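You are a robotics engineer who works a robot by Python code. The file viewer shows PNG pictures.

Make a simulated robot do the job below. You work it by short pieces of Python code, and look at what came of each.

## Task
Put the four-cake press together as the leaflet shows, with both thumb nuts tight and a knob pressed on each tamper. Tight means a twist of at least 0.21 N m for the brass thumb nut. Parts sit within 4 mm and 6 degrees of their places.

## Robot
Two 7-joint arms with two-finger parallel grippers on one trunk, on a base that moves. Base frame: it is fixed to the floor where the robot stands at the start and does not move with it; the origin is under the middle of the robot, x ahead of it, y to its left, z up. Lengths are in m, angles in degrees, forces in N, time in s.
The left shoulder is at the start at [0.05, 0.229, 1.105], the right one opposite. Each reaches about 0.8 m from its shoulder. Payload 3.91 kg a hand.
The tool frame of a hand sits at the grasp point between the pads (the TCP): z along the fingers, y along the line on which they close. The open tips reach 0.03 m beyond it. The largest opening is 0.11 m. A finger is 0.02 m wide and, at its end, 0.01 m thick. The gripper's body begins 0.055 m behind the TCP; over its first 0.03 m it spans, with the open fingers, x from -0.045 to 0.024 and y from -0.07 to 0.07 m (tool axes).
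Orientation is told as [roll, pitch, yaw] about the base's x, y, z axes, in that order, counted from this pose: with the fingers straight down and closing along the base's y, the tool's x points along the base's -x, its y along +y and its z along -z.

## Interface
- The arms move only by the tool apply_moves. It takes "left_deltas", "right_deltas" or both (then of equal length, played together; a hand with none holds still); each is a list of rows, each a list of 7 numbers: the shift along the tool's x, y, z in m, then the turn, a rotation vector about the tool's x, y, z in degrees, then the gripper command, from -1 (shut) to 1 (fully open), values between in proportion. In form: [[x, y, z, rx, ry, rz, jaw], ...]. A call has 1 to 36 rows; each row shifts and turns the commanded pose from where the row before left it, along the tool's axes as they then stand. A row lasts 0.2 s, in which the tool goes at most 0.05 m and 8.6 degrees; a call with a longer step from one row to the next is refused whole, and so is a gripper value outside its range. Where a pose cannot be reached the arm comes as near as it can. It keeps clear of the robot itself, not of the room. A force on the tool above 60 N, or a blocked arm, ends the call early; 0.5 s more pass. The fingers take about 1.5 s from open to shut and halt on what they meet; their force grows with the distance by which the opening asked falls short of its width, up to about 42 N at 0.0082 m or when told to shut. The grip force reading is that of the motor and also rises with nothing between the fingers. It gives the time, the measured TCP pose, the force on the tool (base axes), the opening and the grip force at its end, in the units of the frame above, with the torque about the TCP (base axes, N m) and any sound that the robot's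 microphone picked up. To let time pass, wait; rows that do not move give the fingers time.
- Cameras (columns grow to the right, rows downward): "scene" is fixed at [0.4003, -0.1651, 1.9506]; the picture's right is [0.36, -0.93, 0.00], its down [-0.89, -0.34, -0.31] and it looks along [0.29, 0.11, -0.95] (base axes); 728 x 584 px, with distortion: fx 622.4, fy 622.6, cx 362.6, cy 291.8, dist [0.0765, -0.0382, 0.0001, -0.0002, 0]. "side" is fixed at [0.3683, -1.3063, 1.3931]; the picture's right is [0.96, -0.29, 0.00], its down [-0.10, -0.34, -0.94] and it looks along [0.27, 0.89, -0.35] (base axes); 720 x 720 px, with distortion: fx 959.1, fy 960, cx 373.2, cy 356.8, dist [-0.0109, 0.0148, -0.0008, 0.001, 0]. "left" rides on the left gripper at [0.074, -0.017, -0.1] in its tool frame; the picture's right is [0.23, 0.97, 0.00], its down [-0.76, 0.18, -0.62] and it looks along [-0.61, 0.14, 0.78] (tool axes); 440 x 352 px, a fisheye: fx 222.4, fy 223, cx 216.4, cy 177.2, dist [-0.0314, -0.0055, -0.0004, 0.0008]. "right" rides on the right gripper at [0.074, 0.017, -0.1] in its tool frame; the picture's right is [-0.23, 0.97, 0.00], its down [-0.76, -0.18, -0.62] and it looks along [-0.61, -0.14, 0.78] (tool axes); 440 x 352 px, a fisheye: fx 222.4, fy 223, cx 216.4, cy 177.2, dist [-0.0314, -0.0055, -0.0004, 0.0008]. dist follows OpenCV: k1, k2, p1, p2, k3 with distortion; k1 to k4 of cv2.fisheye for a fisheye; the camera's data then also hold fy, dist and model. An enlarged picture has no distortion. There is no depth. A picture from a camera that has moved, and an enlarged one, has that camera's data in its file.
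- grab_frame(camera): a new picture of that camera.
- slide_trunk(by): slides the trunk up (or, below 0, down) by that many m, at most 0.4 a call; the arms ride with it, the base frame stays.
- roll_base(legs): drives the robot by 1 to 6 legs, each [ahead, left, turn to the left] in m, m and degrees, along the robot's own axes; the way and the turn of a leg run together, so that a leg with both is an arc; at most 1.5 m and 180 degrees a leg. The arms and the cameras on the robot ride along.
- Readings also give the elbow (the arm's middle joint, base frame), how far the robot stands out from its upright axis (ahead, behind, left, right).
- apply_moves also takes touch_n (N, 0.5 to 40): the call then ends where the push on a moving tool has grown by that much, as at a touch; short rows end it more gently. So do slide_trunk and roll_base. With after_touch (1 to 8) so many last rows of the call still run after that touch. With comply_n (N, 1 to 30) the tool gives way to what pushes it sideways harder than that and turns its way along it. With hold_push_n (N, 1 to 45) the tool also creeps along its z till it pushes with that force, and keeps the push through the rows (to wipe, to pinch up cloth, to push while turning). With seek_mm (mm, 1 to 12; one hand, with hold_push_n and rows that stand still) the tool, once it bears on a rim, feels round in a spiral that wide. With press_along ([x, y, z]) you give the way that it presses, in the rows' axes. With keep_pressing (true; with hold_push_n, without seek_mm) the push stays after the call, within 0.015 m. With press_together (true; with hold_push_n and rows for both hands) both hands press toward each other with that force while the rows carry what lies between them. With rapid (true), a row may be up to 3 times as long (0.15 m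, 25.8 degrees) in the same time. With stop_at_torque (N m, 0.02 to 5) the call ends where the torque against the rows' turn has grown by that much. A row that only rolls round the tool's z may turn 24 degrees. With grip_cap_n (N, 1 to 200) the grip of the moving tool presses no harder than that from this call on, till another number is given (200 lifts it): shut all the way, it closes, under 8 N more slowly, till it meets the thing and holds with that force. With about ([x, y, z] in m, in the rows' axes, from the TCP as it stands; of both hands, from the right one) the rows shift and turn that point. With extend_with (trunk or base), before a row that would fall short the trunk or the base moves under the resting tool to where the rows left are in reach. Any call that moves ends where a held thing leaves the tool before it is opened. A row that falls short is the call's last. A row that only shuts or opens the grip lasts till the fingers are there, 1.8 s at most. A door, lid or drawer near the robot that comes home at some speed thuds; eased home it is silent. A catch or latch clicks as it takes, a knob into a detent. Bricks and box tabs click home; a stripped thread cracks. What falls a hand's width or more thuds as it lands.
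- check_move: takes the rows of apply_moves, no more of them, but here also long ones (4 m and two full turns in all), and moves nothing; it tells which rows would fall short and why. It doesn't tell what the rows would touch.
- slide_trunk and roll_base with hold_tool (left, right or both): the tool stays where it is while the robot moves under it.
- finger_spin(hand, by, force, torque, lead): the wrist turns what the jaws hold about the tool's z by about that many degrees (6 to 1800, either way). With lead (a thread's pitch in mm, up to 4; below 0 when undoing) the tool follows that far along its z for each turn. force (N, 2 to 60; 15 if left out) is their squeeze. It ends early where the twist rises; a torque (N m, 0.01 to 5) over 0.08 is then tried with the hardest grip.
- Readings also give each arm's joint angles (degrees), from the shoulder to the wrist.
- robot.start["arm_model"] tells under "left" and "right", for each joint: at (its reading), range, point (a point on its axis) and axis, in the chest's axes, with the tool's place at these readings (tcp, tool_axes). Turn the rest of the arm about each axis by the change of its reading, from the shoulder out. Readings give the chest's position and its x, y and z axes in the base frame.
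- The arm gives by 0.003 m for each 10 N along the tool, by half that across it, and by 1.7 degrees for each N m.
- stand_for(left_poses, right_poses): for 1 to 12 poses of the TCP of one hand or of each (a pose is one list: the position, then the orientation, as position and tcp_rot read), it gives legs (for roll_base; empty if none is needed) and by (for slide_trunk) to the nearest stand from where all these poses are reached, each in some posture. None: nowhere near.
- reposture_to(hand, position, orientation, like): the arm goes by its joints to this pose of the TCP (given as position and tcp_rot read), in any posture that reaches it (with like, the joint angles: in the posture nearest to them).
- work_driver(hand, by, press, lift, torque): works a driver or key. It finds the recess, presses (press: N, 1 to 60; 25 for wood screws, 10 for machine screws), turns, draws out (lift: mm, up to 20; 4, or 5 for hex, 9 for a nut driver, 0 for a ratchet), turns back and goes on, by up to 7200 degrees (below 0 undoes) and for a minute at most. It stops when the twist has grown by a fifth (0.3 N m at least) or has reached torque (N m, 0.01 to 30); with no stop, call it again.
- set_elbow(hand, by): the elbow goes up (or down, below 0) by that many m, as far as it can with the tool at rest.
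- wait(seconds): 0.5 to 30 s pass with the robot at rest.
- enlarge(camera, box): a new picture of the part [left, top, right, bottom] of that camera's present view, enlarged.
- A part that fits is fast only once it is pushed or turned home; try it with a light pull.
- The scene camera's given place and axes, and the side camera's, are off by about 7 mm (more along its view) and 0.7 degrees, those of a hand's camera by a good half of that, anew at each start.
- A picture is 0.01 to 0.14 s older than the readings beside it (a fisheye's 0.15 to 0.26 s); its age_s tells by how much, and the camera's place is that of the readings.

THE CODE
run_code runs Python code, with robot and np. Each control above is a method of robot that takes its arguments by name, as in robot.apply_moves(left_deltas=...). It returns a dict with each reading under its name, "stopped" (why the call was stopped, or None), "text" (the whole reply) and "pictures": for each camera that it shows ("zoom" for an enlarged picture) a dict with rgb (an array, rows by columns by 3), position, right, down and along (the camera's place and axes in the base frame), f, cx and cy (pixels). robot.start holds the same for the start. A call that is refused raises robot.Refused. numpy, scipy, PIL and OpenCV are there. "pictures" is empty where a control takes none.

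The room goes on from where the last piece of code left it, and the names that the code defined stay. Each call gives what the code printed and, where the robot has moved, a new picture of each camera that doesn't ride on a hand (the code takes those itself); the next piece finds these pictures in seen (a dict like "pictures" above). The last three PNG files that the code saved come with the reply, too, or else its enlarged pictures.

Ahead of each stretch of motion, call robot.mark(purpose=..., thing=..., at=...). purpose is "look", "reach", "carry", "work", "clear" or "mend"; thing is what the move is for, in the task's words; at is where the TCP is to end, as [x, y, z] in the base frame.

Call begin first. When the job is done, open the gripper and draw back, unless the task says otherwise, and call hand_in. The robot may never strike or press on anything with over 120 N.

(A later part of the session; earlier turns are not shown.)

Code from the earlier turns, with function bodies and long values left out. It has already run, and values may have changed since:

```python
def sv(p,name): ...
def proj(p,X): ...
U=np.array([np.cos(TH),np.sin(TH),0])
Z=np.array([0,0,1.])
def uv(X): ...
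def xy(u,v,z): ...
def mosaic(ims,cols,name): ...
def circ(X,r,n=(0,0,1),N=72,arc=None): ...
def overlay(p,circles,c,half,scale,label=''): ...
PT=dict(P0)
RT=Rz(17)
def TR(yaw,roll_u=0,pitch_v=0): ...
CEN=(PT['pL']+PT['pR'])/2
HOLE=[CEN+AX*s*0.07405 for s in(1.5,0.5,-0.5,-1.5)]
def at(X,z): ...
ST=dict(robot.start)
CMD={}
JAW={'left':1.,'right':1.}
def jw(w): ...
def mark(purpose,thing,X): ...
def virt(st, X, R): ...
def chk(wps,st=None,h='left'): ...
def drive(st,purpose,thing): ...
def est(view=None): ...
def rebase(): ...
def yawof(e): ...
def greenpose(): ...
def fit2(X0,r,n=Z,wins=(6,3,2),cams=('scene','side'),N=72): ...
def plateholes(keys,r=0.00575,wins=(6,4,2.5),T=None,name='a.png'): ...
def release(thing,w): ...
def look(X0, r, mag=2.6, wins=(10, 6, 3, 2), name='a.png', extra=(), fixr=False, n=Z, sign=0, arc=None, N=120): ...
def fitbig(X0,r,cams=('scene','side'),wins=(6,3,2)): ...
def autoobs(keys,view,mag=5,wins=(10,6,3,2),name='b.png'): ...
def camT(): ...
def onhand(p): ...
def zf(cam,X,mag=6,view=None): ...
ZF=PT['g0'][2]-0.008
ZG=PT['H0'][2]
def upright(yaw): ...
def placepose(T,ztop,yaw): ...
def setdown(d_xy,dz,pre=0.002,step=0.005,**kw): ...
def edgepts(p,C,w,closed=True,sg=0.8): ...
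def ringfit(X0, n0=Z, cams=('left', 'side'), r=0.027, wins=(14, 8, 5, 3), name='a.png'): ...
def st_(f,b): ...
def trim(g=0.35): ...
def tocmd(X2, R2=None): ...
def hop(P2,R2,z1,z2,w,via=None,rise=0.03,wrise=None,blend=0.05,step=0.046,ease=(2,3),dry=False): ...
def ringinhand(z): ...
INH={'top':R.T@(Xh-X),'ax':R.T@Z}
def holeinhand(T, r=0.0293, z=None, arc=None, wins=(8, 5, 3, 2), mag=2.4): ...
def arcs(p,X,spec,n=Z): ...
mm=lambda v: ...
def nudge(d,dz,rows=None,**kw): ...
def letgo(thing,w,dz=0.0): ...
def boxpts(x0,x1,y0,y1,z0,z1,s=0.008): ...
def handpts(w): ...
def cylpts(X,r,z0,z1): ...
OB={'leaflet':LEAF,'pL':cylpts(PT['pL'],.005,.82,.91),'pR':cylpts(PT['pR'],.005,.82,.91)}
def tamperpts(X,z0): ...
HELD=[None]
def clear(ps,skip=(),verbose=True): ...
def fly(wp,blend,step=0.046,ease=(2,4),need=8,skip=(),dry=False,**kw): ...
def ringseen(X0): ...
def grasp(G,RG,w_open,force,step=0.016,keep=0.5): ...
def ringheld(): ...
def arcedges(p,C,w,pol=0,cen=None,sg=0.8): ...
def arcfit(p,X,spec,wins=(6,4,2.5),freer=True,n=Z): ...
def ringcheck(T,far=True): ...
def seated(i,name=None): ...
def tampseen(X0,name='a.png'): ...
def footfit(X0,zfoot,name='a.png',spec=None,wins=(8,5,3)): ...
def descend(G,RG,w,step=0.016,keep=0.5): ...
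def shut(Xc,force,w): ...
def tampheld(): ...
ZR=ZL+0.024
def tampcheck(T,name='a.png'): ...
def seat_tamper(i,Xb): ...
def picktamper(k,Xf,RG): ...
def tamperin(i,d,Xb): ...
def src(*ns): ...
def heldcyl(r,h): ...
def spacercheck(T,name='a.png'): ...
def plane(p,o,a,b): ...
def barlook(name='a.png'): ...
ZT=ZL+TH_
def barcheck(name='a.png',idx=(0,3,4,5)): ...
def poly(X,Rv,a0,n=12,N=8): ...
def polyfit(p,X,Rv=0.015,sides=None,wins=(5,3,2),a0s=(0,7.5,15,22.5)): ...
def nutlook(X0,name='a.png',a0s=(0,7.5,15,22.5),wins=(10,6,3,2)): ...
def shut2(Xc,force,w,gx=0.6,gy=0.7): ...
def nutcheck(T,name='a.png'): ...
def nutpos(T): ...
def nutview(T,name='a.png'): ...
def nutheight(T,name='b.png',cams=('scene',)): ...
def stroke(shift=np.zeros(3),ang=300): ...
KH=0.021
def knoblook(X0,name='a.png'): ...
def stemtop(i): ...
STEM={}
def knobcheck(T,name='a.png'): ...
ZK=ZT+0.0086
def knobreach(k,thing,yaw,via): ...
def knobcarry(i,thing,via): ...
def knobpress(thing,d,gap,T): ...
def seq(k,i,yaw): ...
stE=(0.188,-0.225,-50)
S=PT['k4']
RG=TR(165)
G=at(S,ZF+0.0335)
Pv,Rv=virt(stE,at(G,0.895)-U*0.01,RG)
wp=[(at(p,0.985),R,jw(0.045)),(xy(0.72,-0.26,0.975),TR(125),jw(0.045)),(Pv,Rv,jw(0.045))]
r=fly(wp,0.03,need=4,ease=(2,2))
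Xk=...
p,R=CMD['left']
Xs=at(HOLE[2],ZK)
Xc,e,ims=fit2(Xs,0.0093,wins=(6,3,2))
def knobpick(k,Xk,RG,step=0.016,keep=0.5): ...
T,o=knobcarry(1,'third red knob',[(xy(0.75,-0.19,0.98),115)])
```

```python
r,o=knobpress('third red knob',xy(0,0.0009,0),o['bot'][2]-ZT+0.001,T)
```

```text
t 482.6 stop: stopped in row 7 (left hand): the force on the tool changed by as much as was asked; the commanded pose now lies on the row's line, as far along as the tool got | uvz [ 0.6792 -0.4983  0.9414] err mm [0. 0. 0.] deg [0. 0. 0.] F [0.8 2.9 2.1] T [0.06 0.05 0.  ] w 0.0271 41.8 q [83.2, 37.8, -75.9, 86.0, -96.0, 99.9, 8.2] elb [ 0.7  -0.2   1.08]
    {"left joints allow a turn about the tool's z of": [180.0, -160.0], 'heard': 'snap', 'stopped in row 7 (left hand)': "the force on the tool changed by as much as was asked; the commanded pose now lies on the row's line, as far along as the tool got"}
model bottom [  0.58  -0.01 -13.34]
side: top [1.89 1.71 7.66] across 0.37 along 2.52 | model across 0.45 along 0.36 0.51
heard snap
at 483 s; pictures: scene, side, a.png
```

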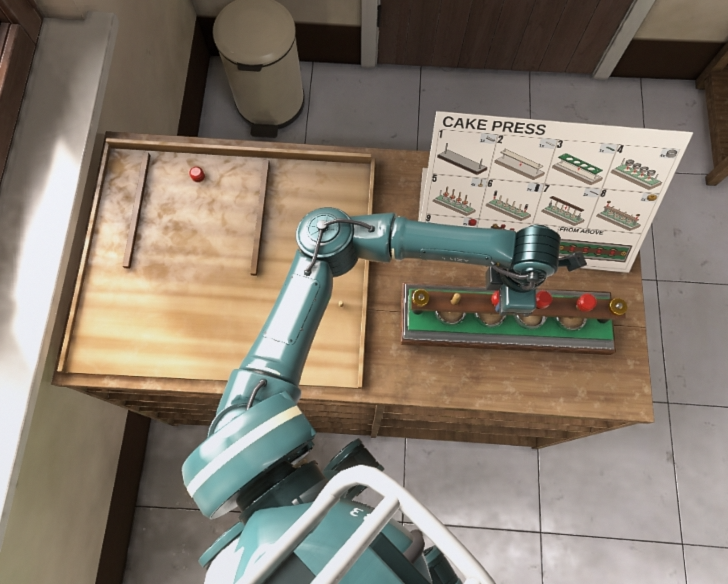

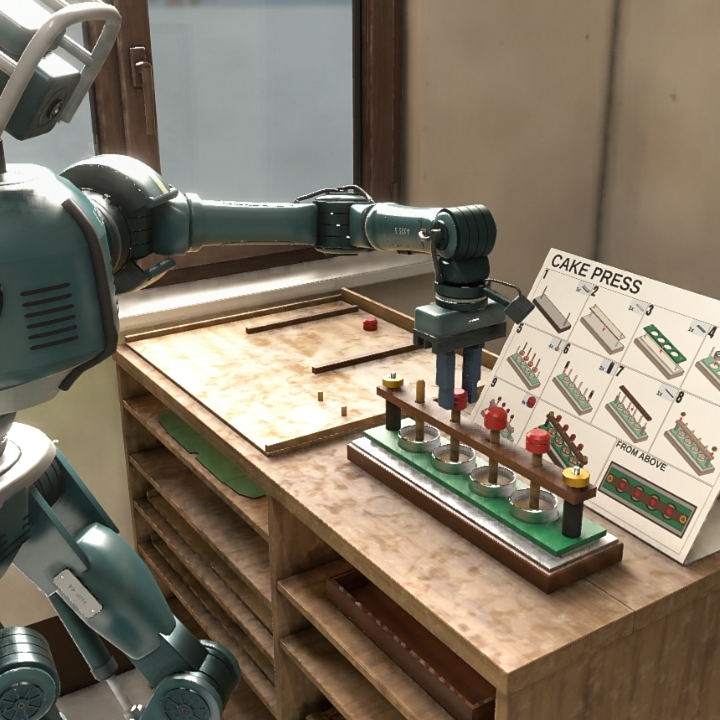

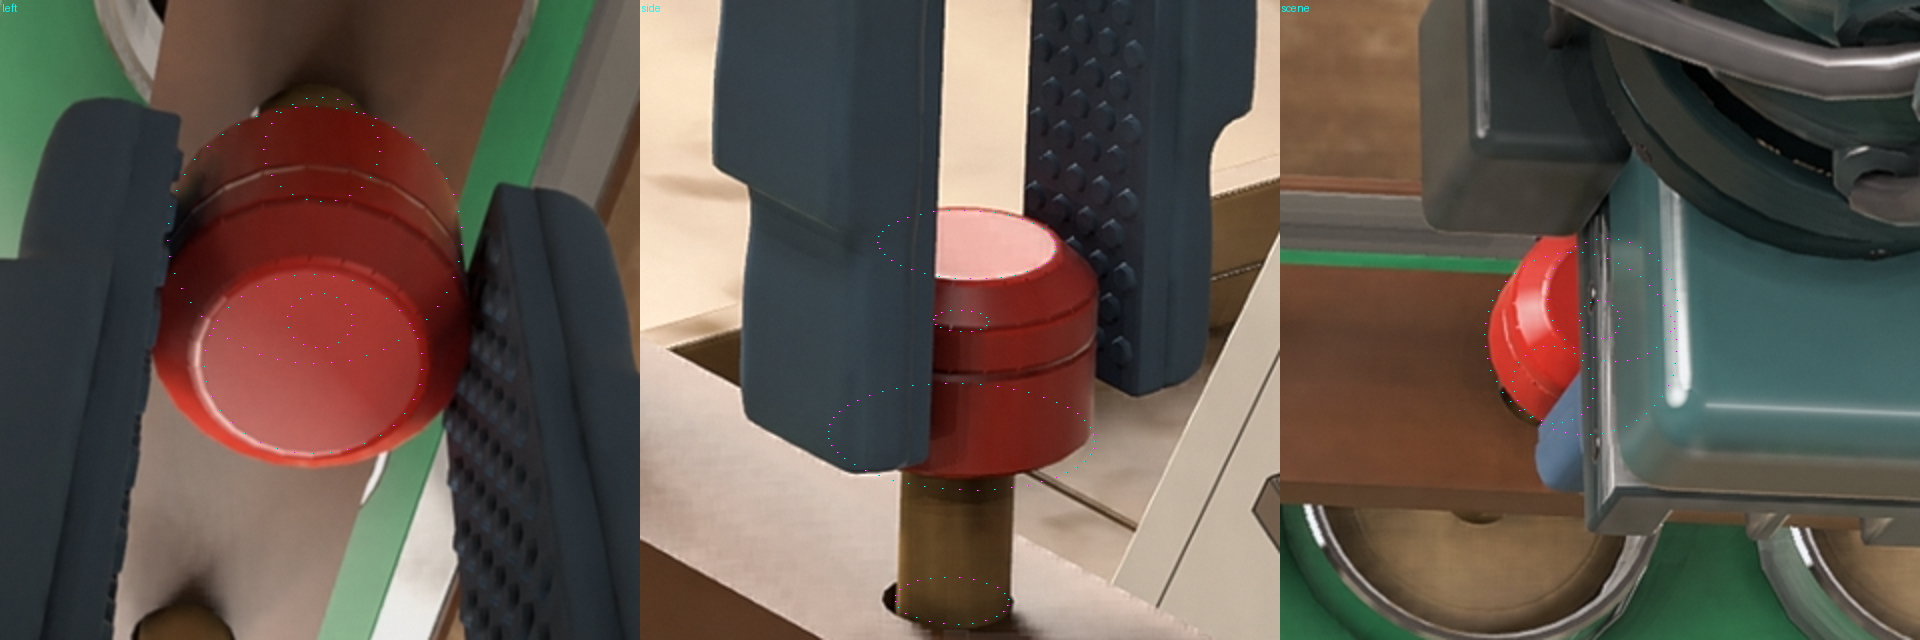

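```python
CMD['left']=est();JAW['left']=-1
letgo('third red knob',0.044);HELD[0]=None
OB['K1']=cylpts(HOLE[1],0.014,ZK-KH,ZK)
Xk,RG=knobreach('k3','fourth red knob',150,[(xy(0.72,-0.25,0.975),108)])
Xs=at(HOLE[1],ZK);Xc,e,ims=fit2(Xs,0.0093,wins=(6,3,2));print('knob 1 top',mm(Xc-Xs),e);mosaic(ims,2,'b.png')
STEM[0],ims=stemtop(0)
```

```text
t 483.8 stop: None | uvz [ 0.6767 -0.4983  0.9418] err mm [-2.3 -0.2  0.4] deg [-0.18  0.02 -0.03] F [ 0.3  0.2 -0.2] T [0.02 0.03 0.03] w 0.0438 0.0 q [83.2, 37.8, -75.8, 86.1, -96.0, 99.8, 8.2] elb [ 0.7  -0.2   1.08]
    {'left_mean force': [0.08, 0.4, -0.02], 'right_mean force': [0.04, 0.06, 0.03], "left joints allow a turn about the tool's z of": [180.0, -160.0]}
clearance mm {'K1': 8, 'k3': 14, 'T1': 16, 'backwall': 27, 'bar': 29, 'T0': 31, 'pL': 39, 'NL': 45, 'K2': 49}
t 488.2 stop: None | uvz [0.9495 0.1032 0.85  ] err mm [-0.1  1.9 -0.6] deg [-0.22  0.01 -0.  ] F [ 0.1 -0.2  0.2] T [ 0.02  0.01 -0.02] w 0.0451 0.1 q [64.9, 86.4, -83.5, 31.3, -74.5, 79.2, -36.6] elb [0.66 0.05 1.1 ]
    {"left joints allow a turn about the tool's z of": [130.0, -200.0]}
knob top [ 0.86 -0.14  0.  ] 21.0 0.74
knob 1 top [-0.05 -1.11  0.17] 8.081474760799918e-05
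stem 0 [-0.1  -1.66 -0.08] 0.09
at 488 s; pictures: scene, side, a.png, b.png
```

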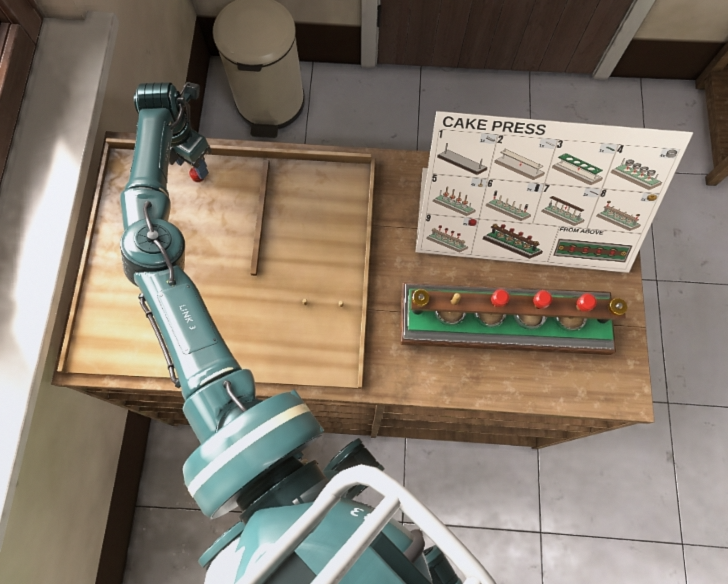

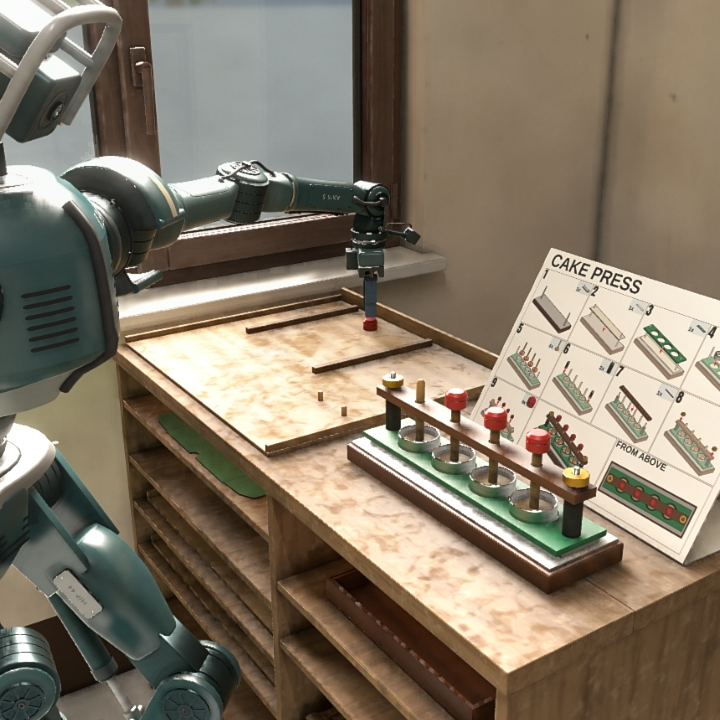

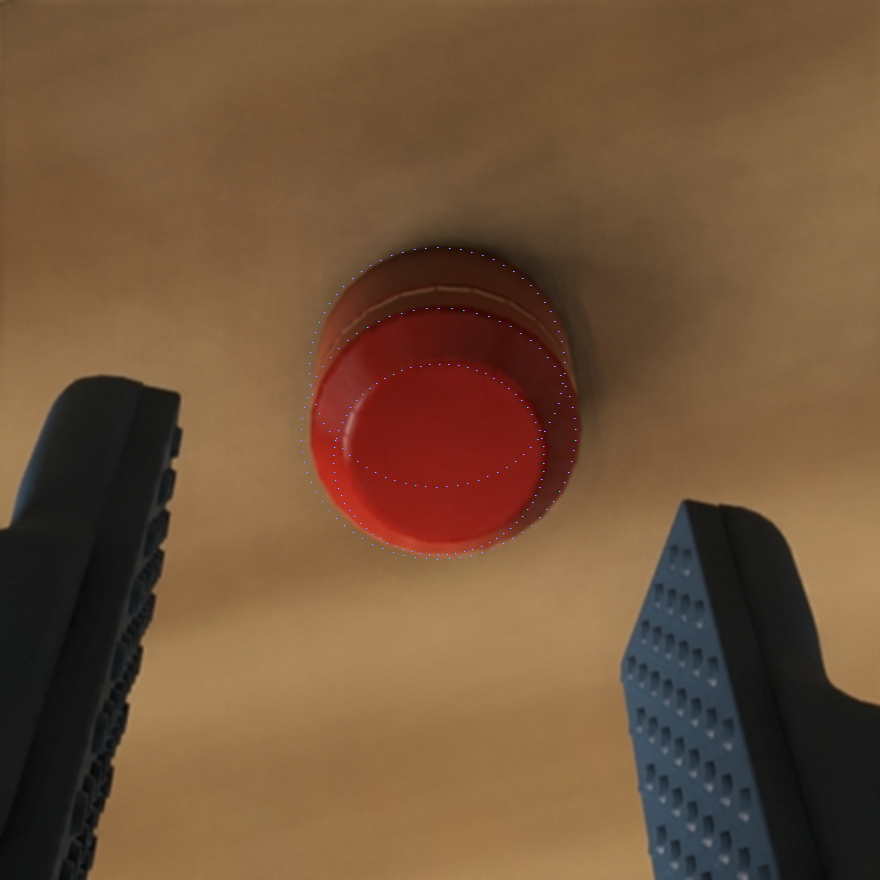

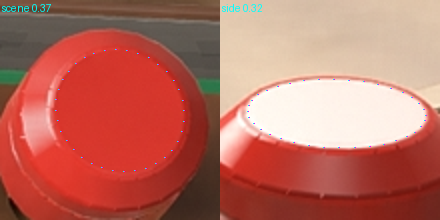

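```python
if knobpick('k3',Xk,RG):
    T,o=knobcarry(0,'fourth red knob',[(xy(0.75,-0.16,0.98),110)])
```

```text
t 489.2 stop: None | uvz [0.9499 0.1003 0.8223] err mm [-0.  -0.   0.2] deg [-0.23  0.07 -0.02] F [ 0.5 -1.2 -0.1] T [0.   0.01 0.01] w 0.0387 0.1 q [59.4, 83.6, -85.3, 28.3, -68.2, 75.3, -38.3] elb [0.67 0.04 1.08]
    {"left joints allow a turn about the tool's z of": [130.0, -210.0]}
knob top [-0.03 -0.54  0.  ] 19.8 0.31
centre in tool [ 0.08 -0.38 -0.  ] tips 3.9
t 490.2 stop: None | uvz [0.9504 0.1005 0.8225] err mm [0.3 0.  0.4] deg [-0.23  0.07 -0.02] F [0.2 0.2 0.2] T [ 0.03  0.02 -0.03] w 0.0264 41.6 q [59.4, 83.4, -85.2, 27.7, -68.3, 75.5, -38.5] elb [0.66 0.04 1.08]
    {"left joints allow a turn about the tool's z of": [130.0, -210.0]}
knob top [-1.13  1.8   0.  ] 20.3 0.26
[-0.0019 -0.0007  0.0131] [ 0.      0.0028 -1.    ]
clearance mm {'T0': 10, 'backwall': 27, 'pL': 36, 'bar': 39, 'NL': 42, 'K1': 45}
t 494.3 stop: None | uvz [ 0.6778 -0.4231  0.958 ] err mm [ 0.2 -0.1 -3.6] deg [ 0.1  -0.06  0.2 ] F [-1.   0.1 -0.5] T [-0.02  0.01 -0.01] w 0.0264 42.3 q [81.9, 51.2, -72.6, 101.7, -92.6, 102.0, 10.7] elb [ 0.71 -0.13  1.09]
    {"left joints allow a turn about the tool's z of": [180.0, -160.0]}
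model bottom [0.68 0.35 3.51]
side: top [ 2.69  2.17 24.51] across 0.83 along 3.36 | model across 0.33 along 0.69 0.48
at 494 s; pictures: scene, side, b.png, a.png
```

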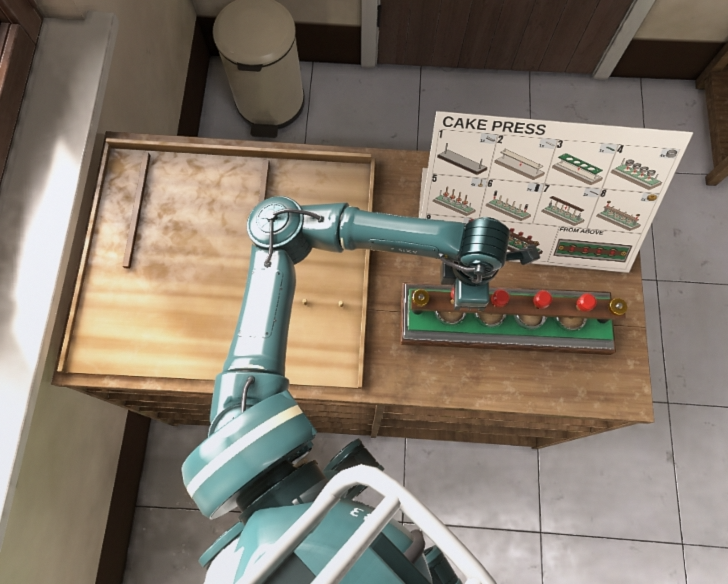

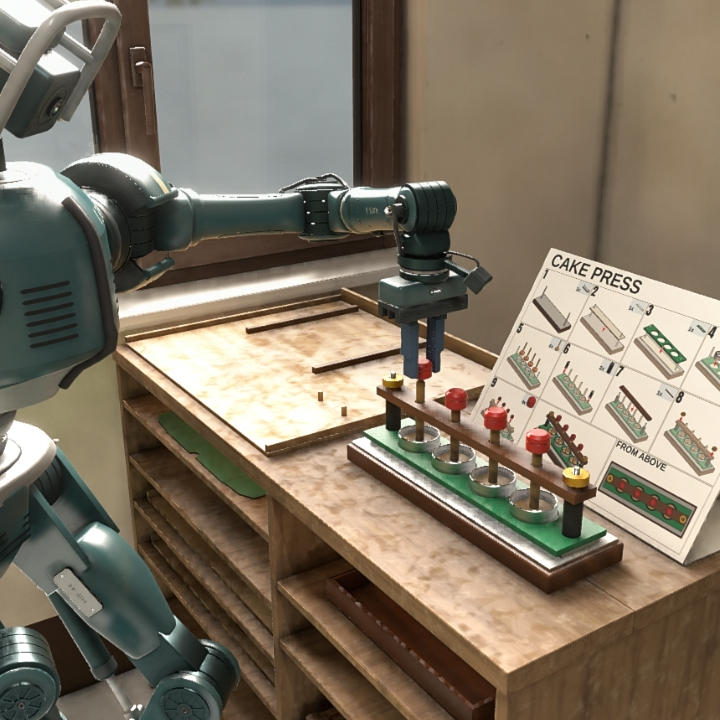

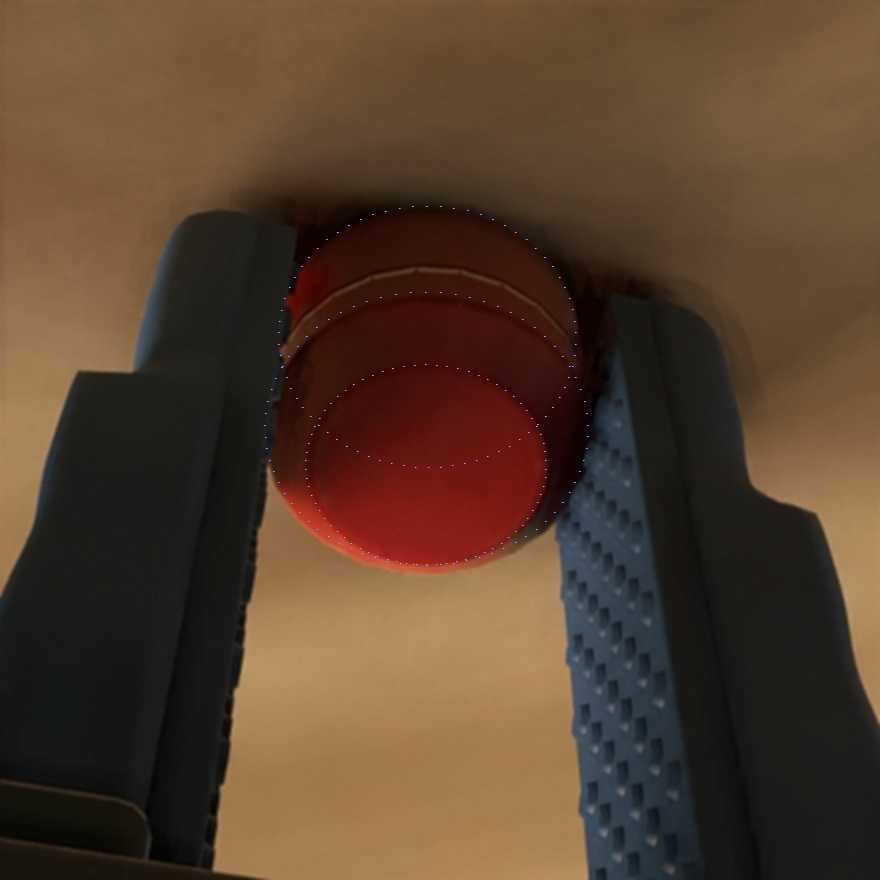

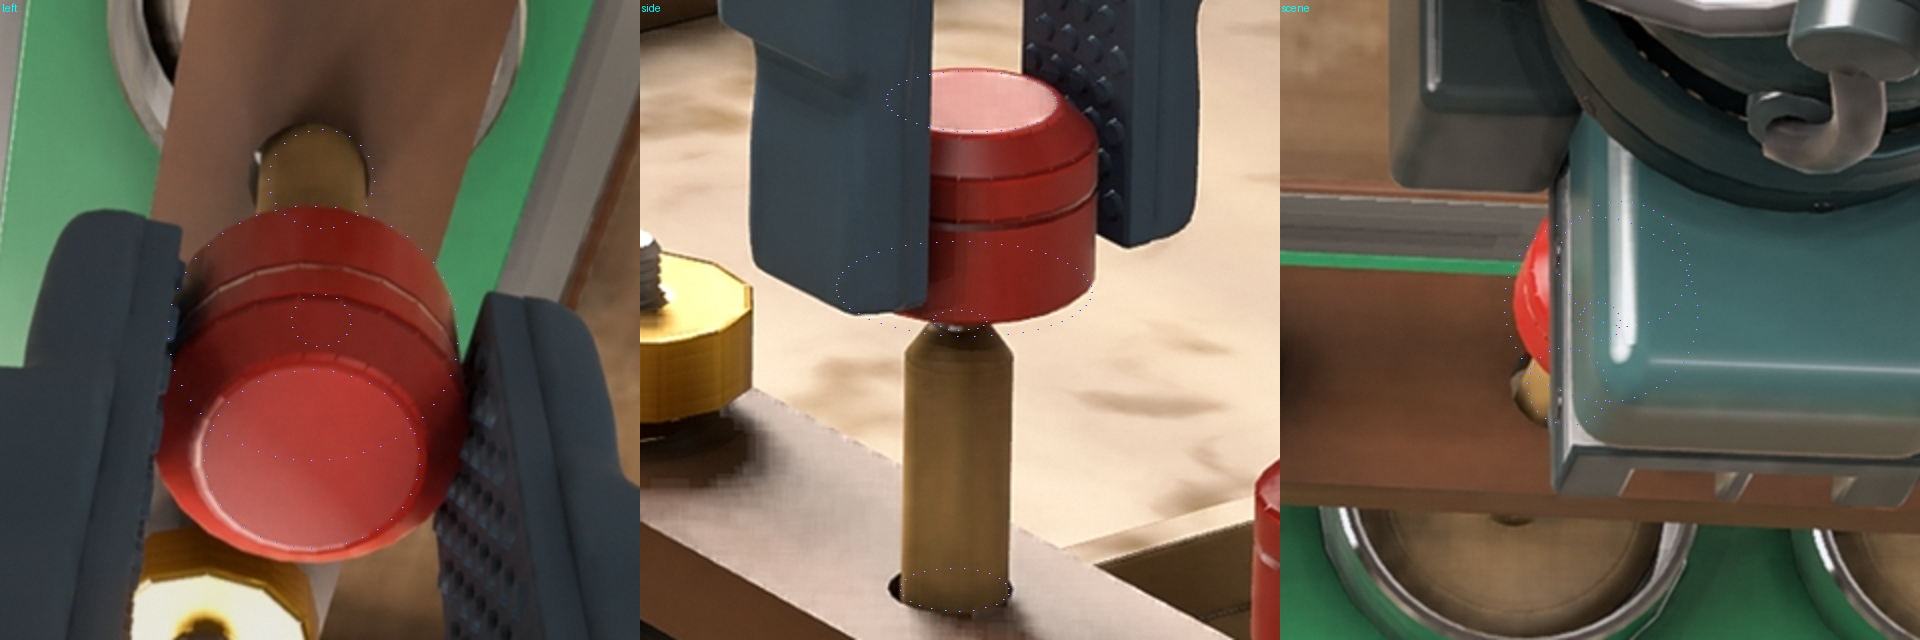

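```python
r,o=knobpress('fourth red knob',xy(-0.0003,0.0009,0),o['bot'][2]-ZT+0.003,T)
```

```text
t 496.2 stop: stopped in row 7 (left hand): the force on the tool changed by as much as was asked; the commanded pose now lies on the row's line, as far along as the tool got | uvz [ 0.6763 -0.4216  0.9416] err mm [0. 0. 0.] deg [0. 0. 0.] F [0.3 0.6 1.5] T [ 0.01  0.03 -0.01] w 0.0264 42.3 q [79.9, 51.8, -73.2, 102.6, -94.2, 99.9, 10.7] elb [ 0.71 -0.13  1.08]
    {"left joints allow a turn about the tool's z of": [180.0, -160.0], 'heard': 'snap', 'stopped in row 7 (left hand)': "the force on the tool changed by as much as was asked; the commanded pose now lies on the row's line, as far along as the tool got"}
model bottom [ -0.4    1.72 -13.28]
side: top [2.19 2.78 7.72] across 0.06 along 3.54 | model across -1.36 along 1.13 0.58
heard snap
at 496 s; pictures: scene, side, a.png
```

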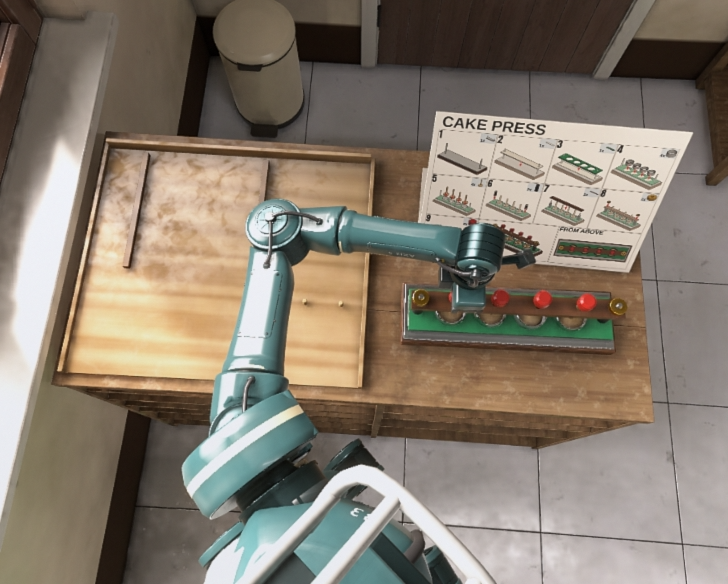

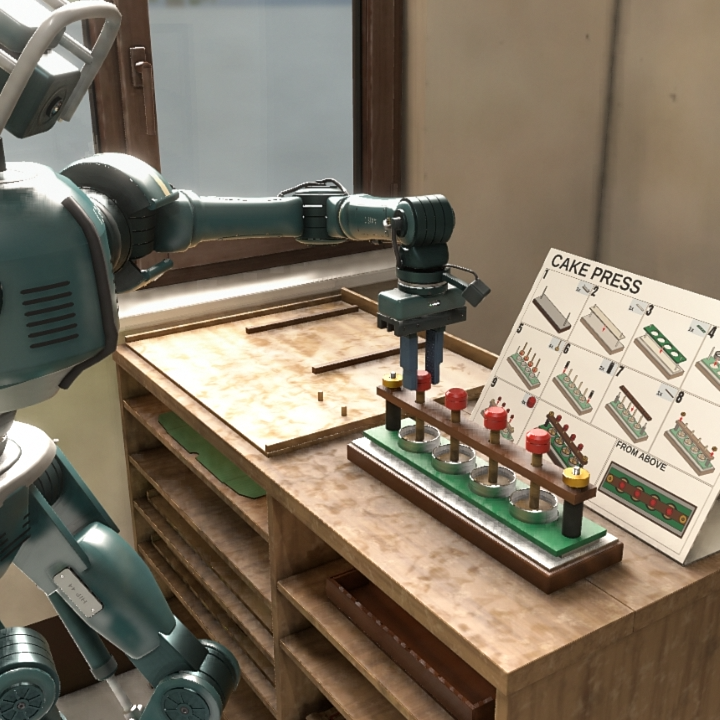

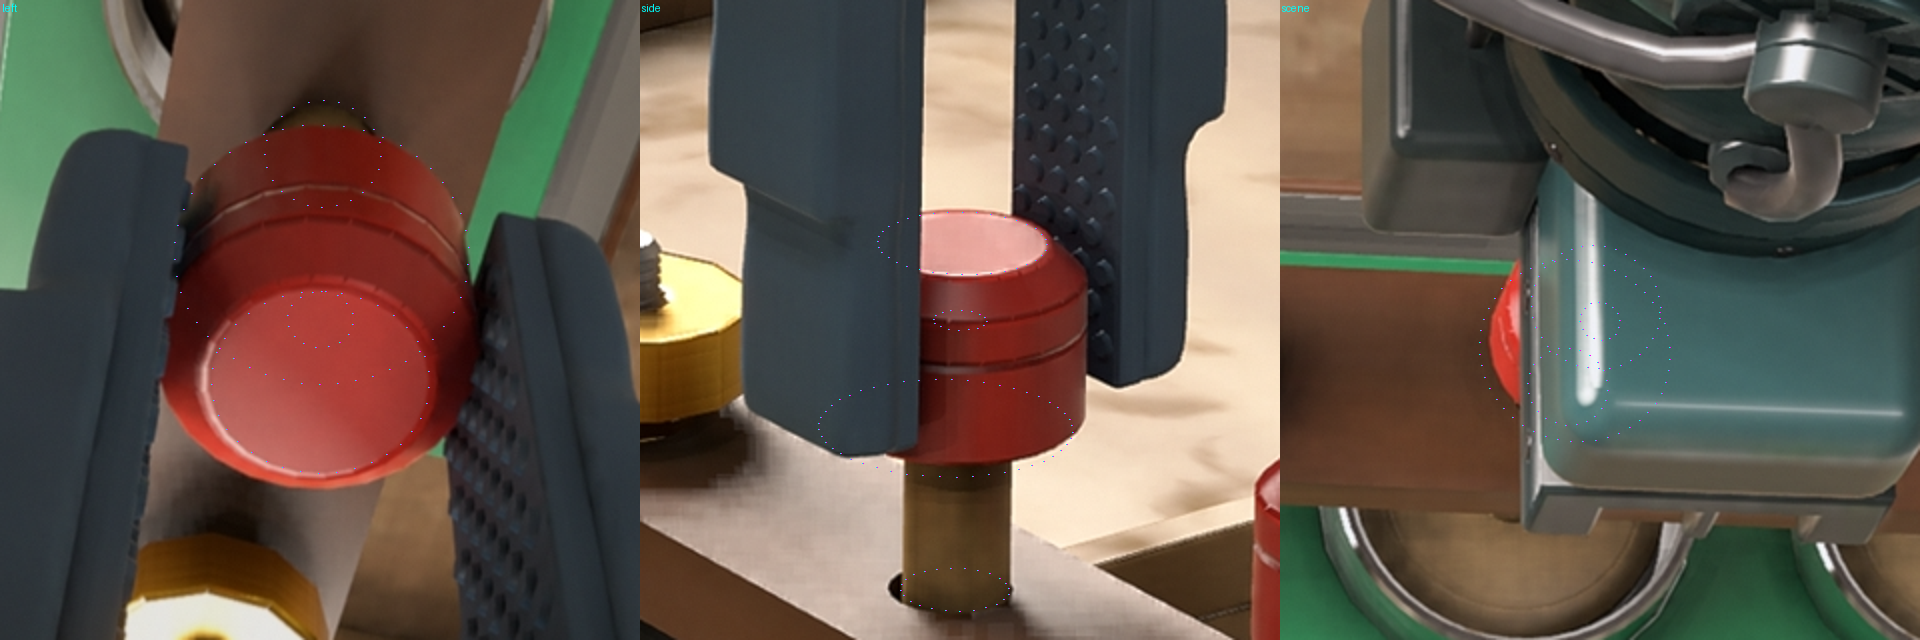

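```python
CMD['left']=est();JAW['left']=-1
letgo('fourth red knob',0.044);HELD[0]=None
OB['K0']=cylpts(HOLE[0],0.014,ZK-KH,ZK)
p,R=CMD['left'];Pe=xy(0.68,-0.2,1.02)
mark('clear','four-cake press',Pe)
r=fly([(at(p,0.995),R,jw(0.05)),(Pe,R,1)],0.03,need=4,ease=(2,3))
IM=[]
for i in range(4):
    Xs=at(HOLE[i],ZK);Xc,e,ims=fit2(Xs,0.0093,wins=(8,4,2));print('knob',i,mm(Xc-Xs),round(e*1e3,2))
nutheight(PT['pL'],cams=('scene','side'),name='b.png');nutheight(PT['pR'],cams=('scene','side'),name='b.png')
C_=at(CEN,0.87)
sv(zf('side',C_,2.3),'a.png');sv(zf('scene',at(CEN,0.87)+U*0.05,2.3),'b.png')
```

```text
t 496.9 stop: None | uvz [ 0.6773 -0.4216  0.94  ] err mm [ 0.3 -0.4 -1.3] deg [-0.01 -0.06 -0.05] F [ 0.2 -0.5  0.3] T [ 0.01 -0.03  0.  ] w 0.0442 0.0 q [79.8, 51.8, -73.2, 102.6, -94.3, 99.8, 10.7] elb [ 0.71 -0.13  1.08]
    {'left_mean force': [-0.06, -0.35, 0.76], 'right_mean force': [-0.22, -0.02, -0.26], "left joints allow a turn about the tool's z of": [180.0, -160.0]}
clearance mm {'K0': 8, 'T0': 16, 'bar': 28, 'NL': 44}
t 499.1 stop: None | uvz [ 0.6794 -0.197   1.0189] err mm [-0.6  3.  -1.1] deg [-0.01 -0.16 -0.05] F [-0.3  0.2 -1.5] T [0.02 0.   0.03] w 0.1075 0.1 q [85.9, 94.2, -63.3, 126.7, -75.9, 107.7, -4.0] elb [0.63 0.08 1.11]
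    {"left joints allow a turn about the tool's z of": [160.0, -170.0]}
knob 0 [ 0.76 -1.2   0.16] 0.05
knob 1 [-0.07 -1.11  0.16] 0.09
knob 2 [ 1.06 -0.01  0.19] 0.12
knob 3 [-1.02 -0.82  0.12] 0.15
scene top above seated -1.43 miss 0.49 dia 28.83 angle 10.3 4.8
side top above seated -0.94 miss 0.11 dia 28.8 angle 12.1 7.6
scene top above seated -1.04 miss 0.34 dia 29.05 angle 23.0 7.0
side top above seated -0.74 miss 0.29 dia 28.69 angle 21.5 8.5
at 499 s; pictures: scene, side, a.png, b.png
```

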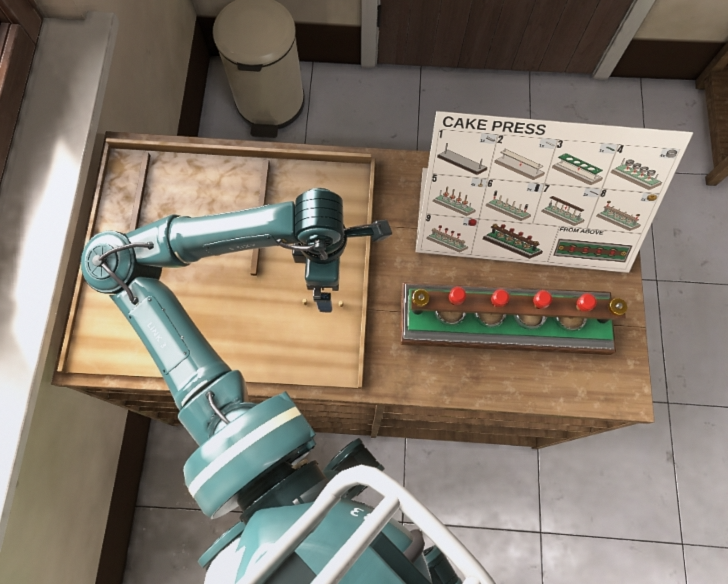

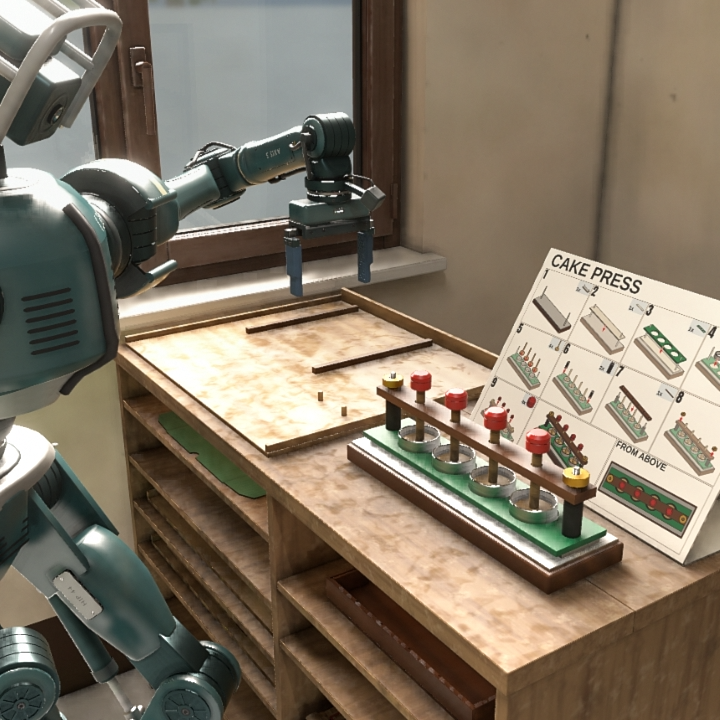

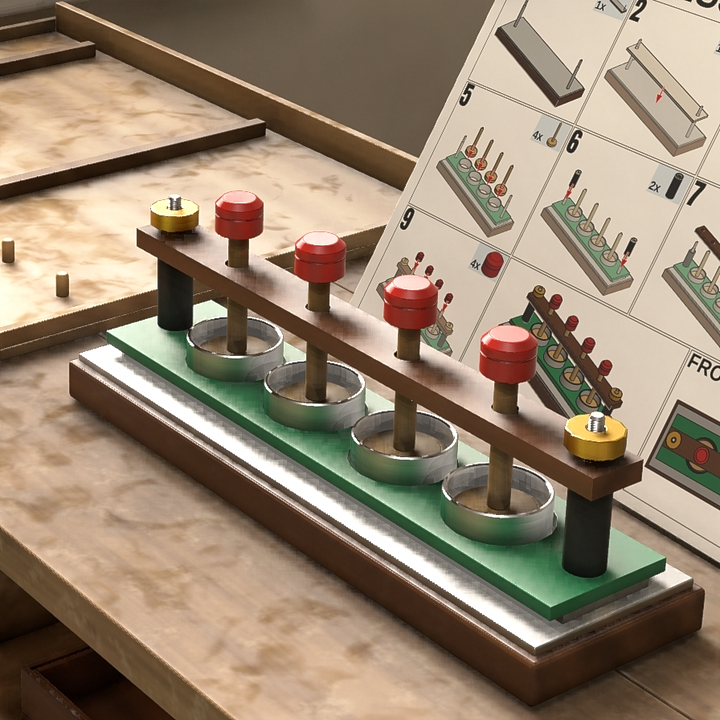

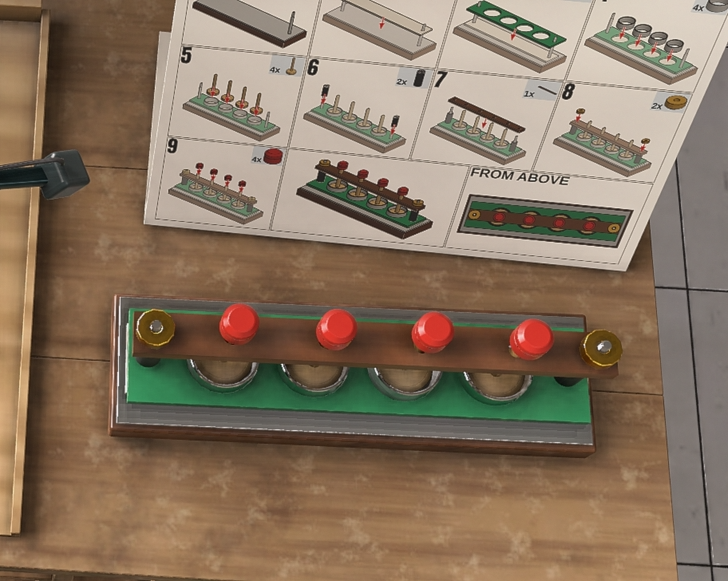

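```python
ims=[]
for i in range(4):
    Xr=at(HOLE[i],ZR);p=zf('side',Xr)
    Xc,C,e=arcfit(p,Xr,[(0.028,-0.0006,-110,-60),(0.028,-0.0006,60,110),(0.026,-0.0006,140,220)],freer=False);print('ring',i,mm(Xc-Xr),e)
    ims.append(overlay(p,[circ(Xr,0.027),circ(at(Xr,ZG),0.028,arc=None)],proj(p,Xr)[0],170,1))
mosaic(ims,4,'a.png')
```

```text
ring 0 [0.63 0.44 0.  ] (-0.0, 0.31)
ring 1 [0.63 1.04 0.  ] (-0.0, 0.39)
ring 2 [ 1.1  -0.24  0.  ] (-0.0, 0.6)
ring 3 [0.14 1.25 0.  ] (-0.0, 0.51)
at 499 s; pictures: a.png
```

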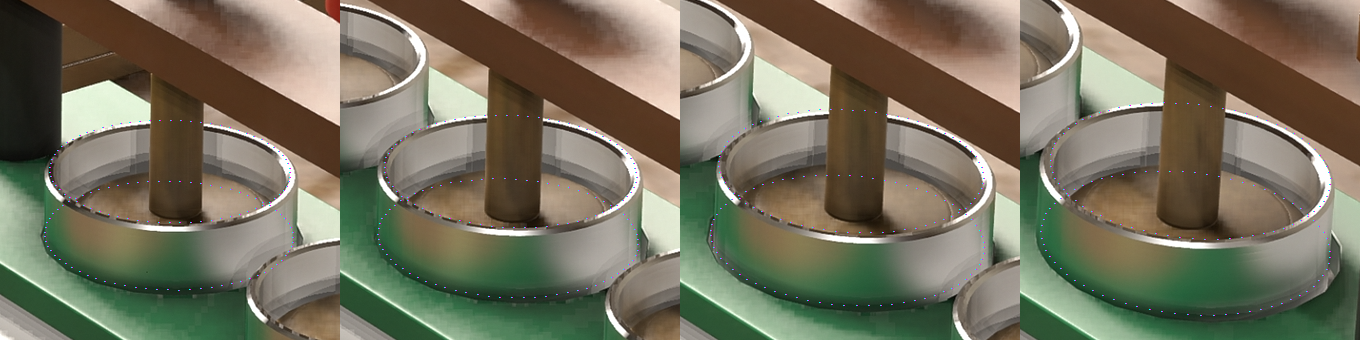

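Request:
hand_in()

```text
Handed in.
```

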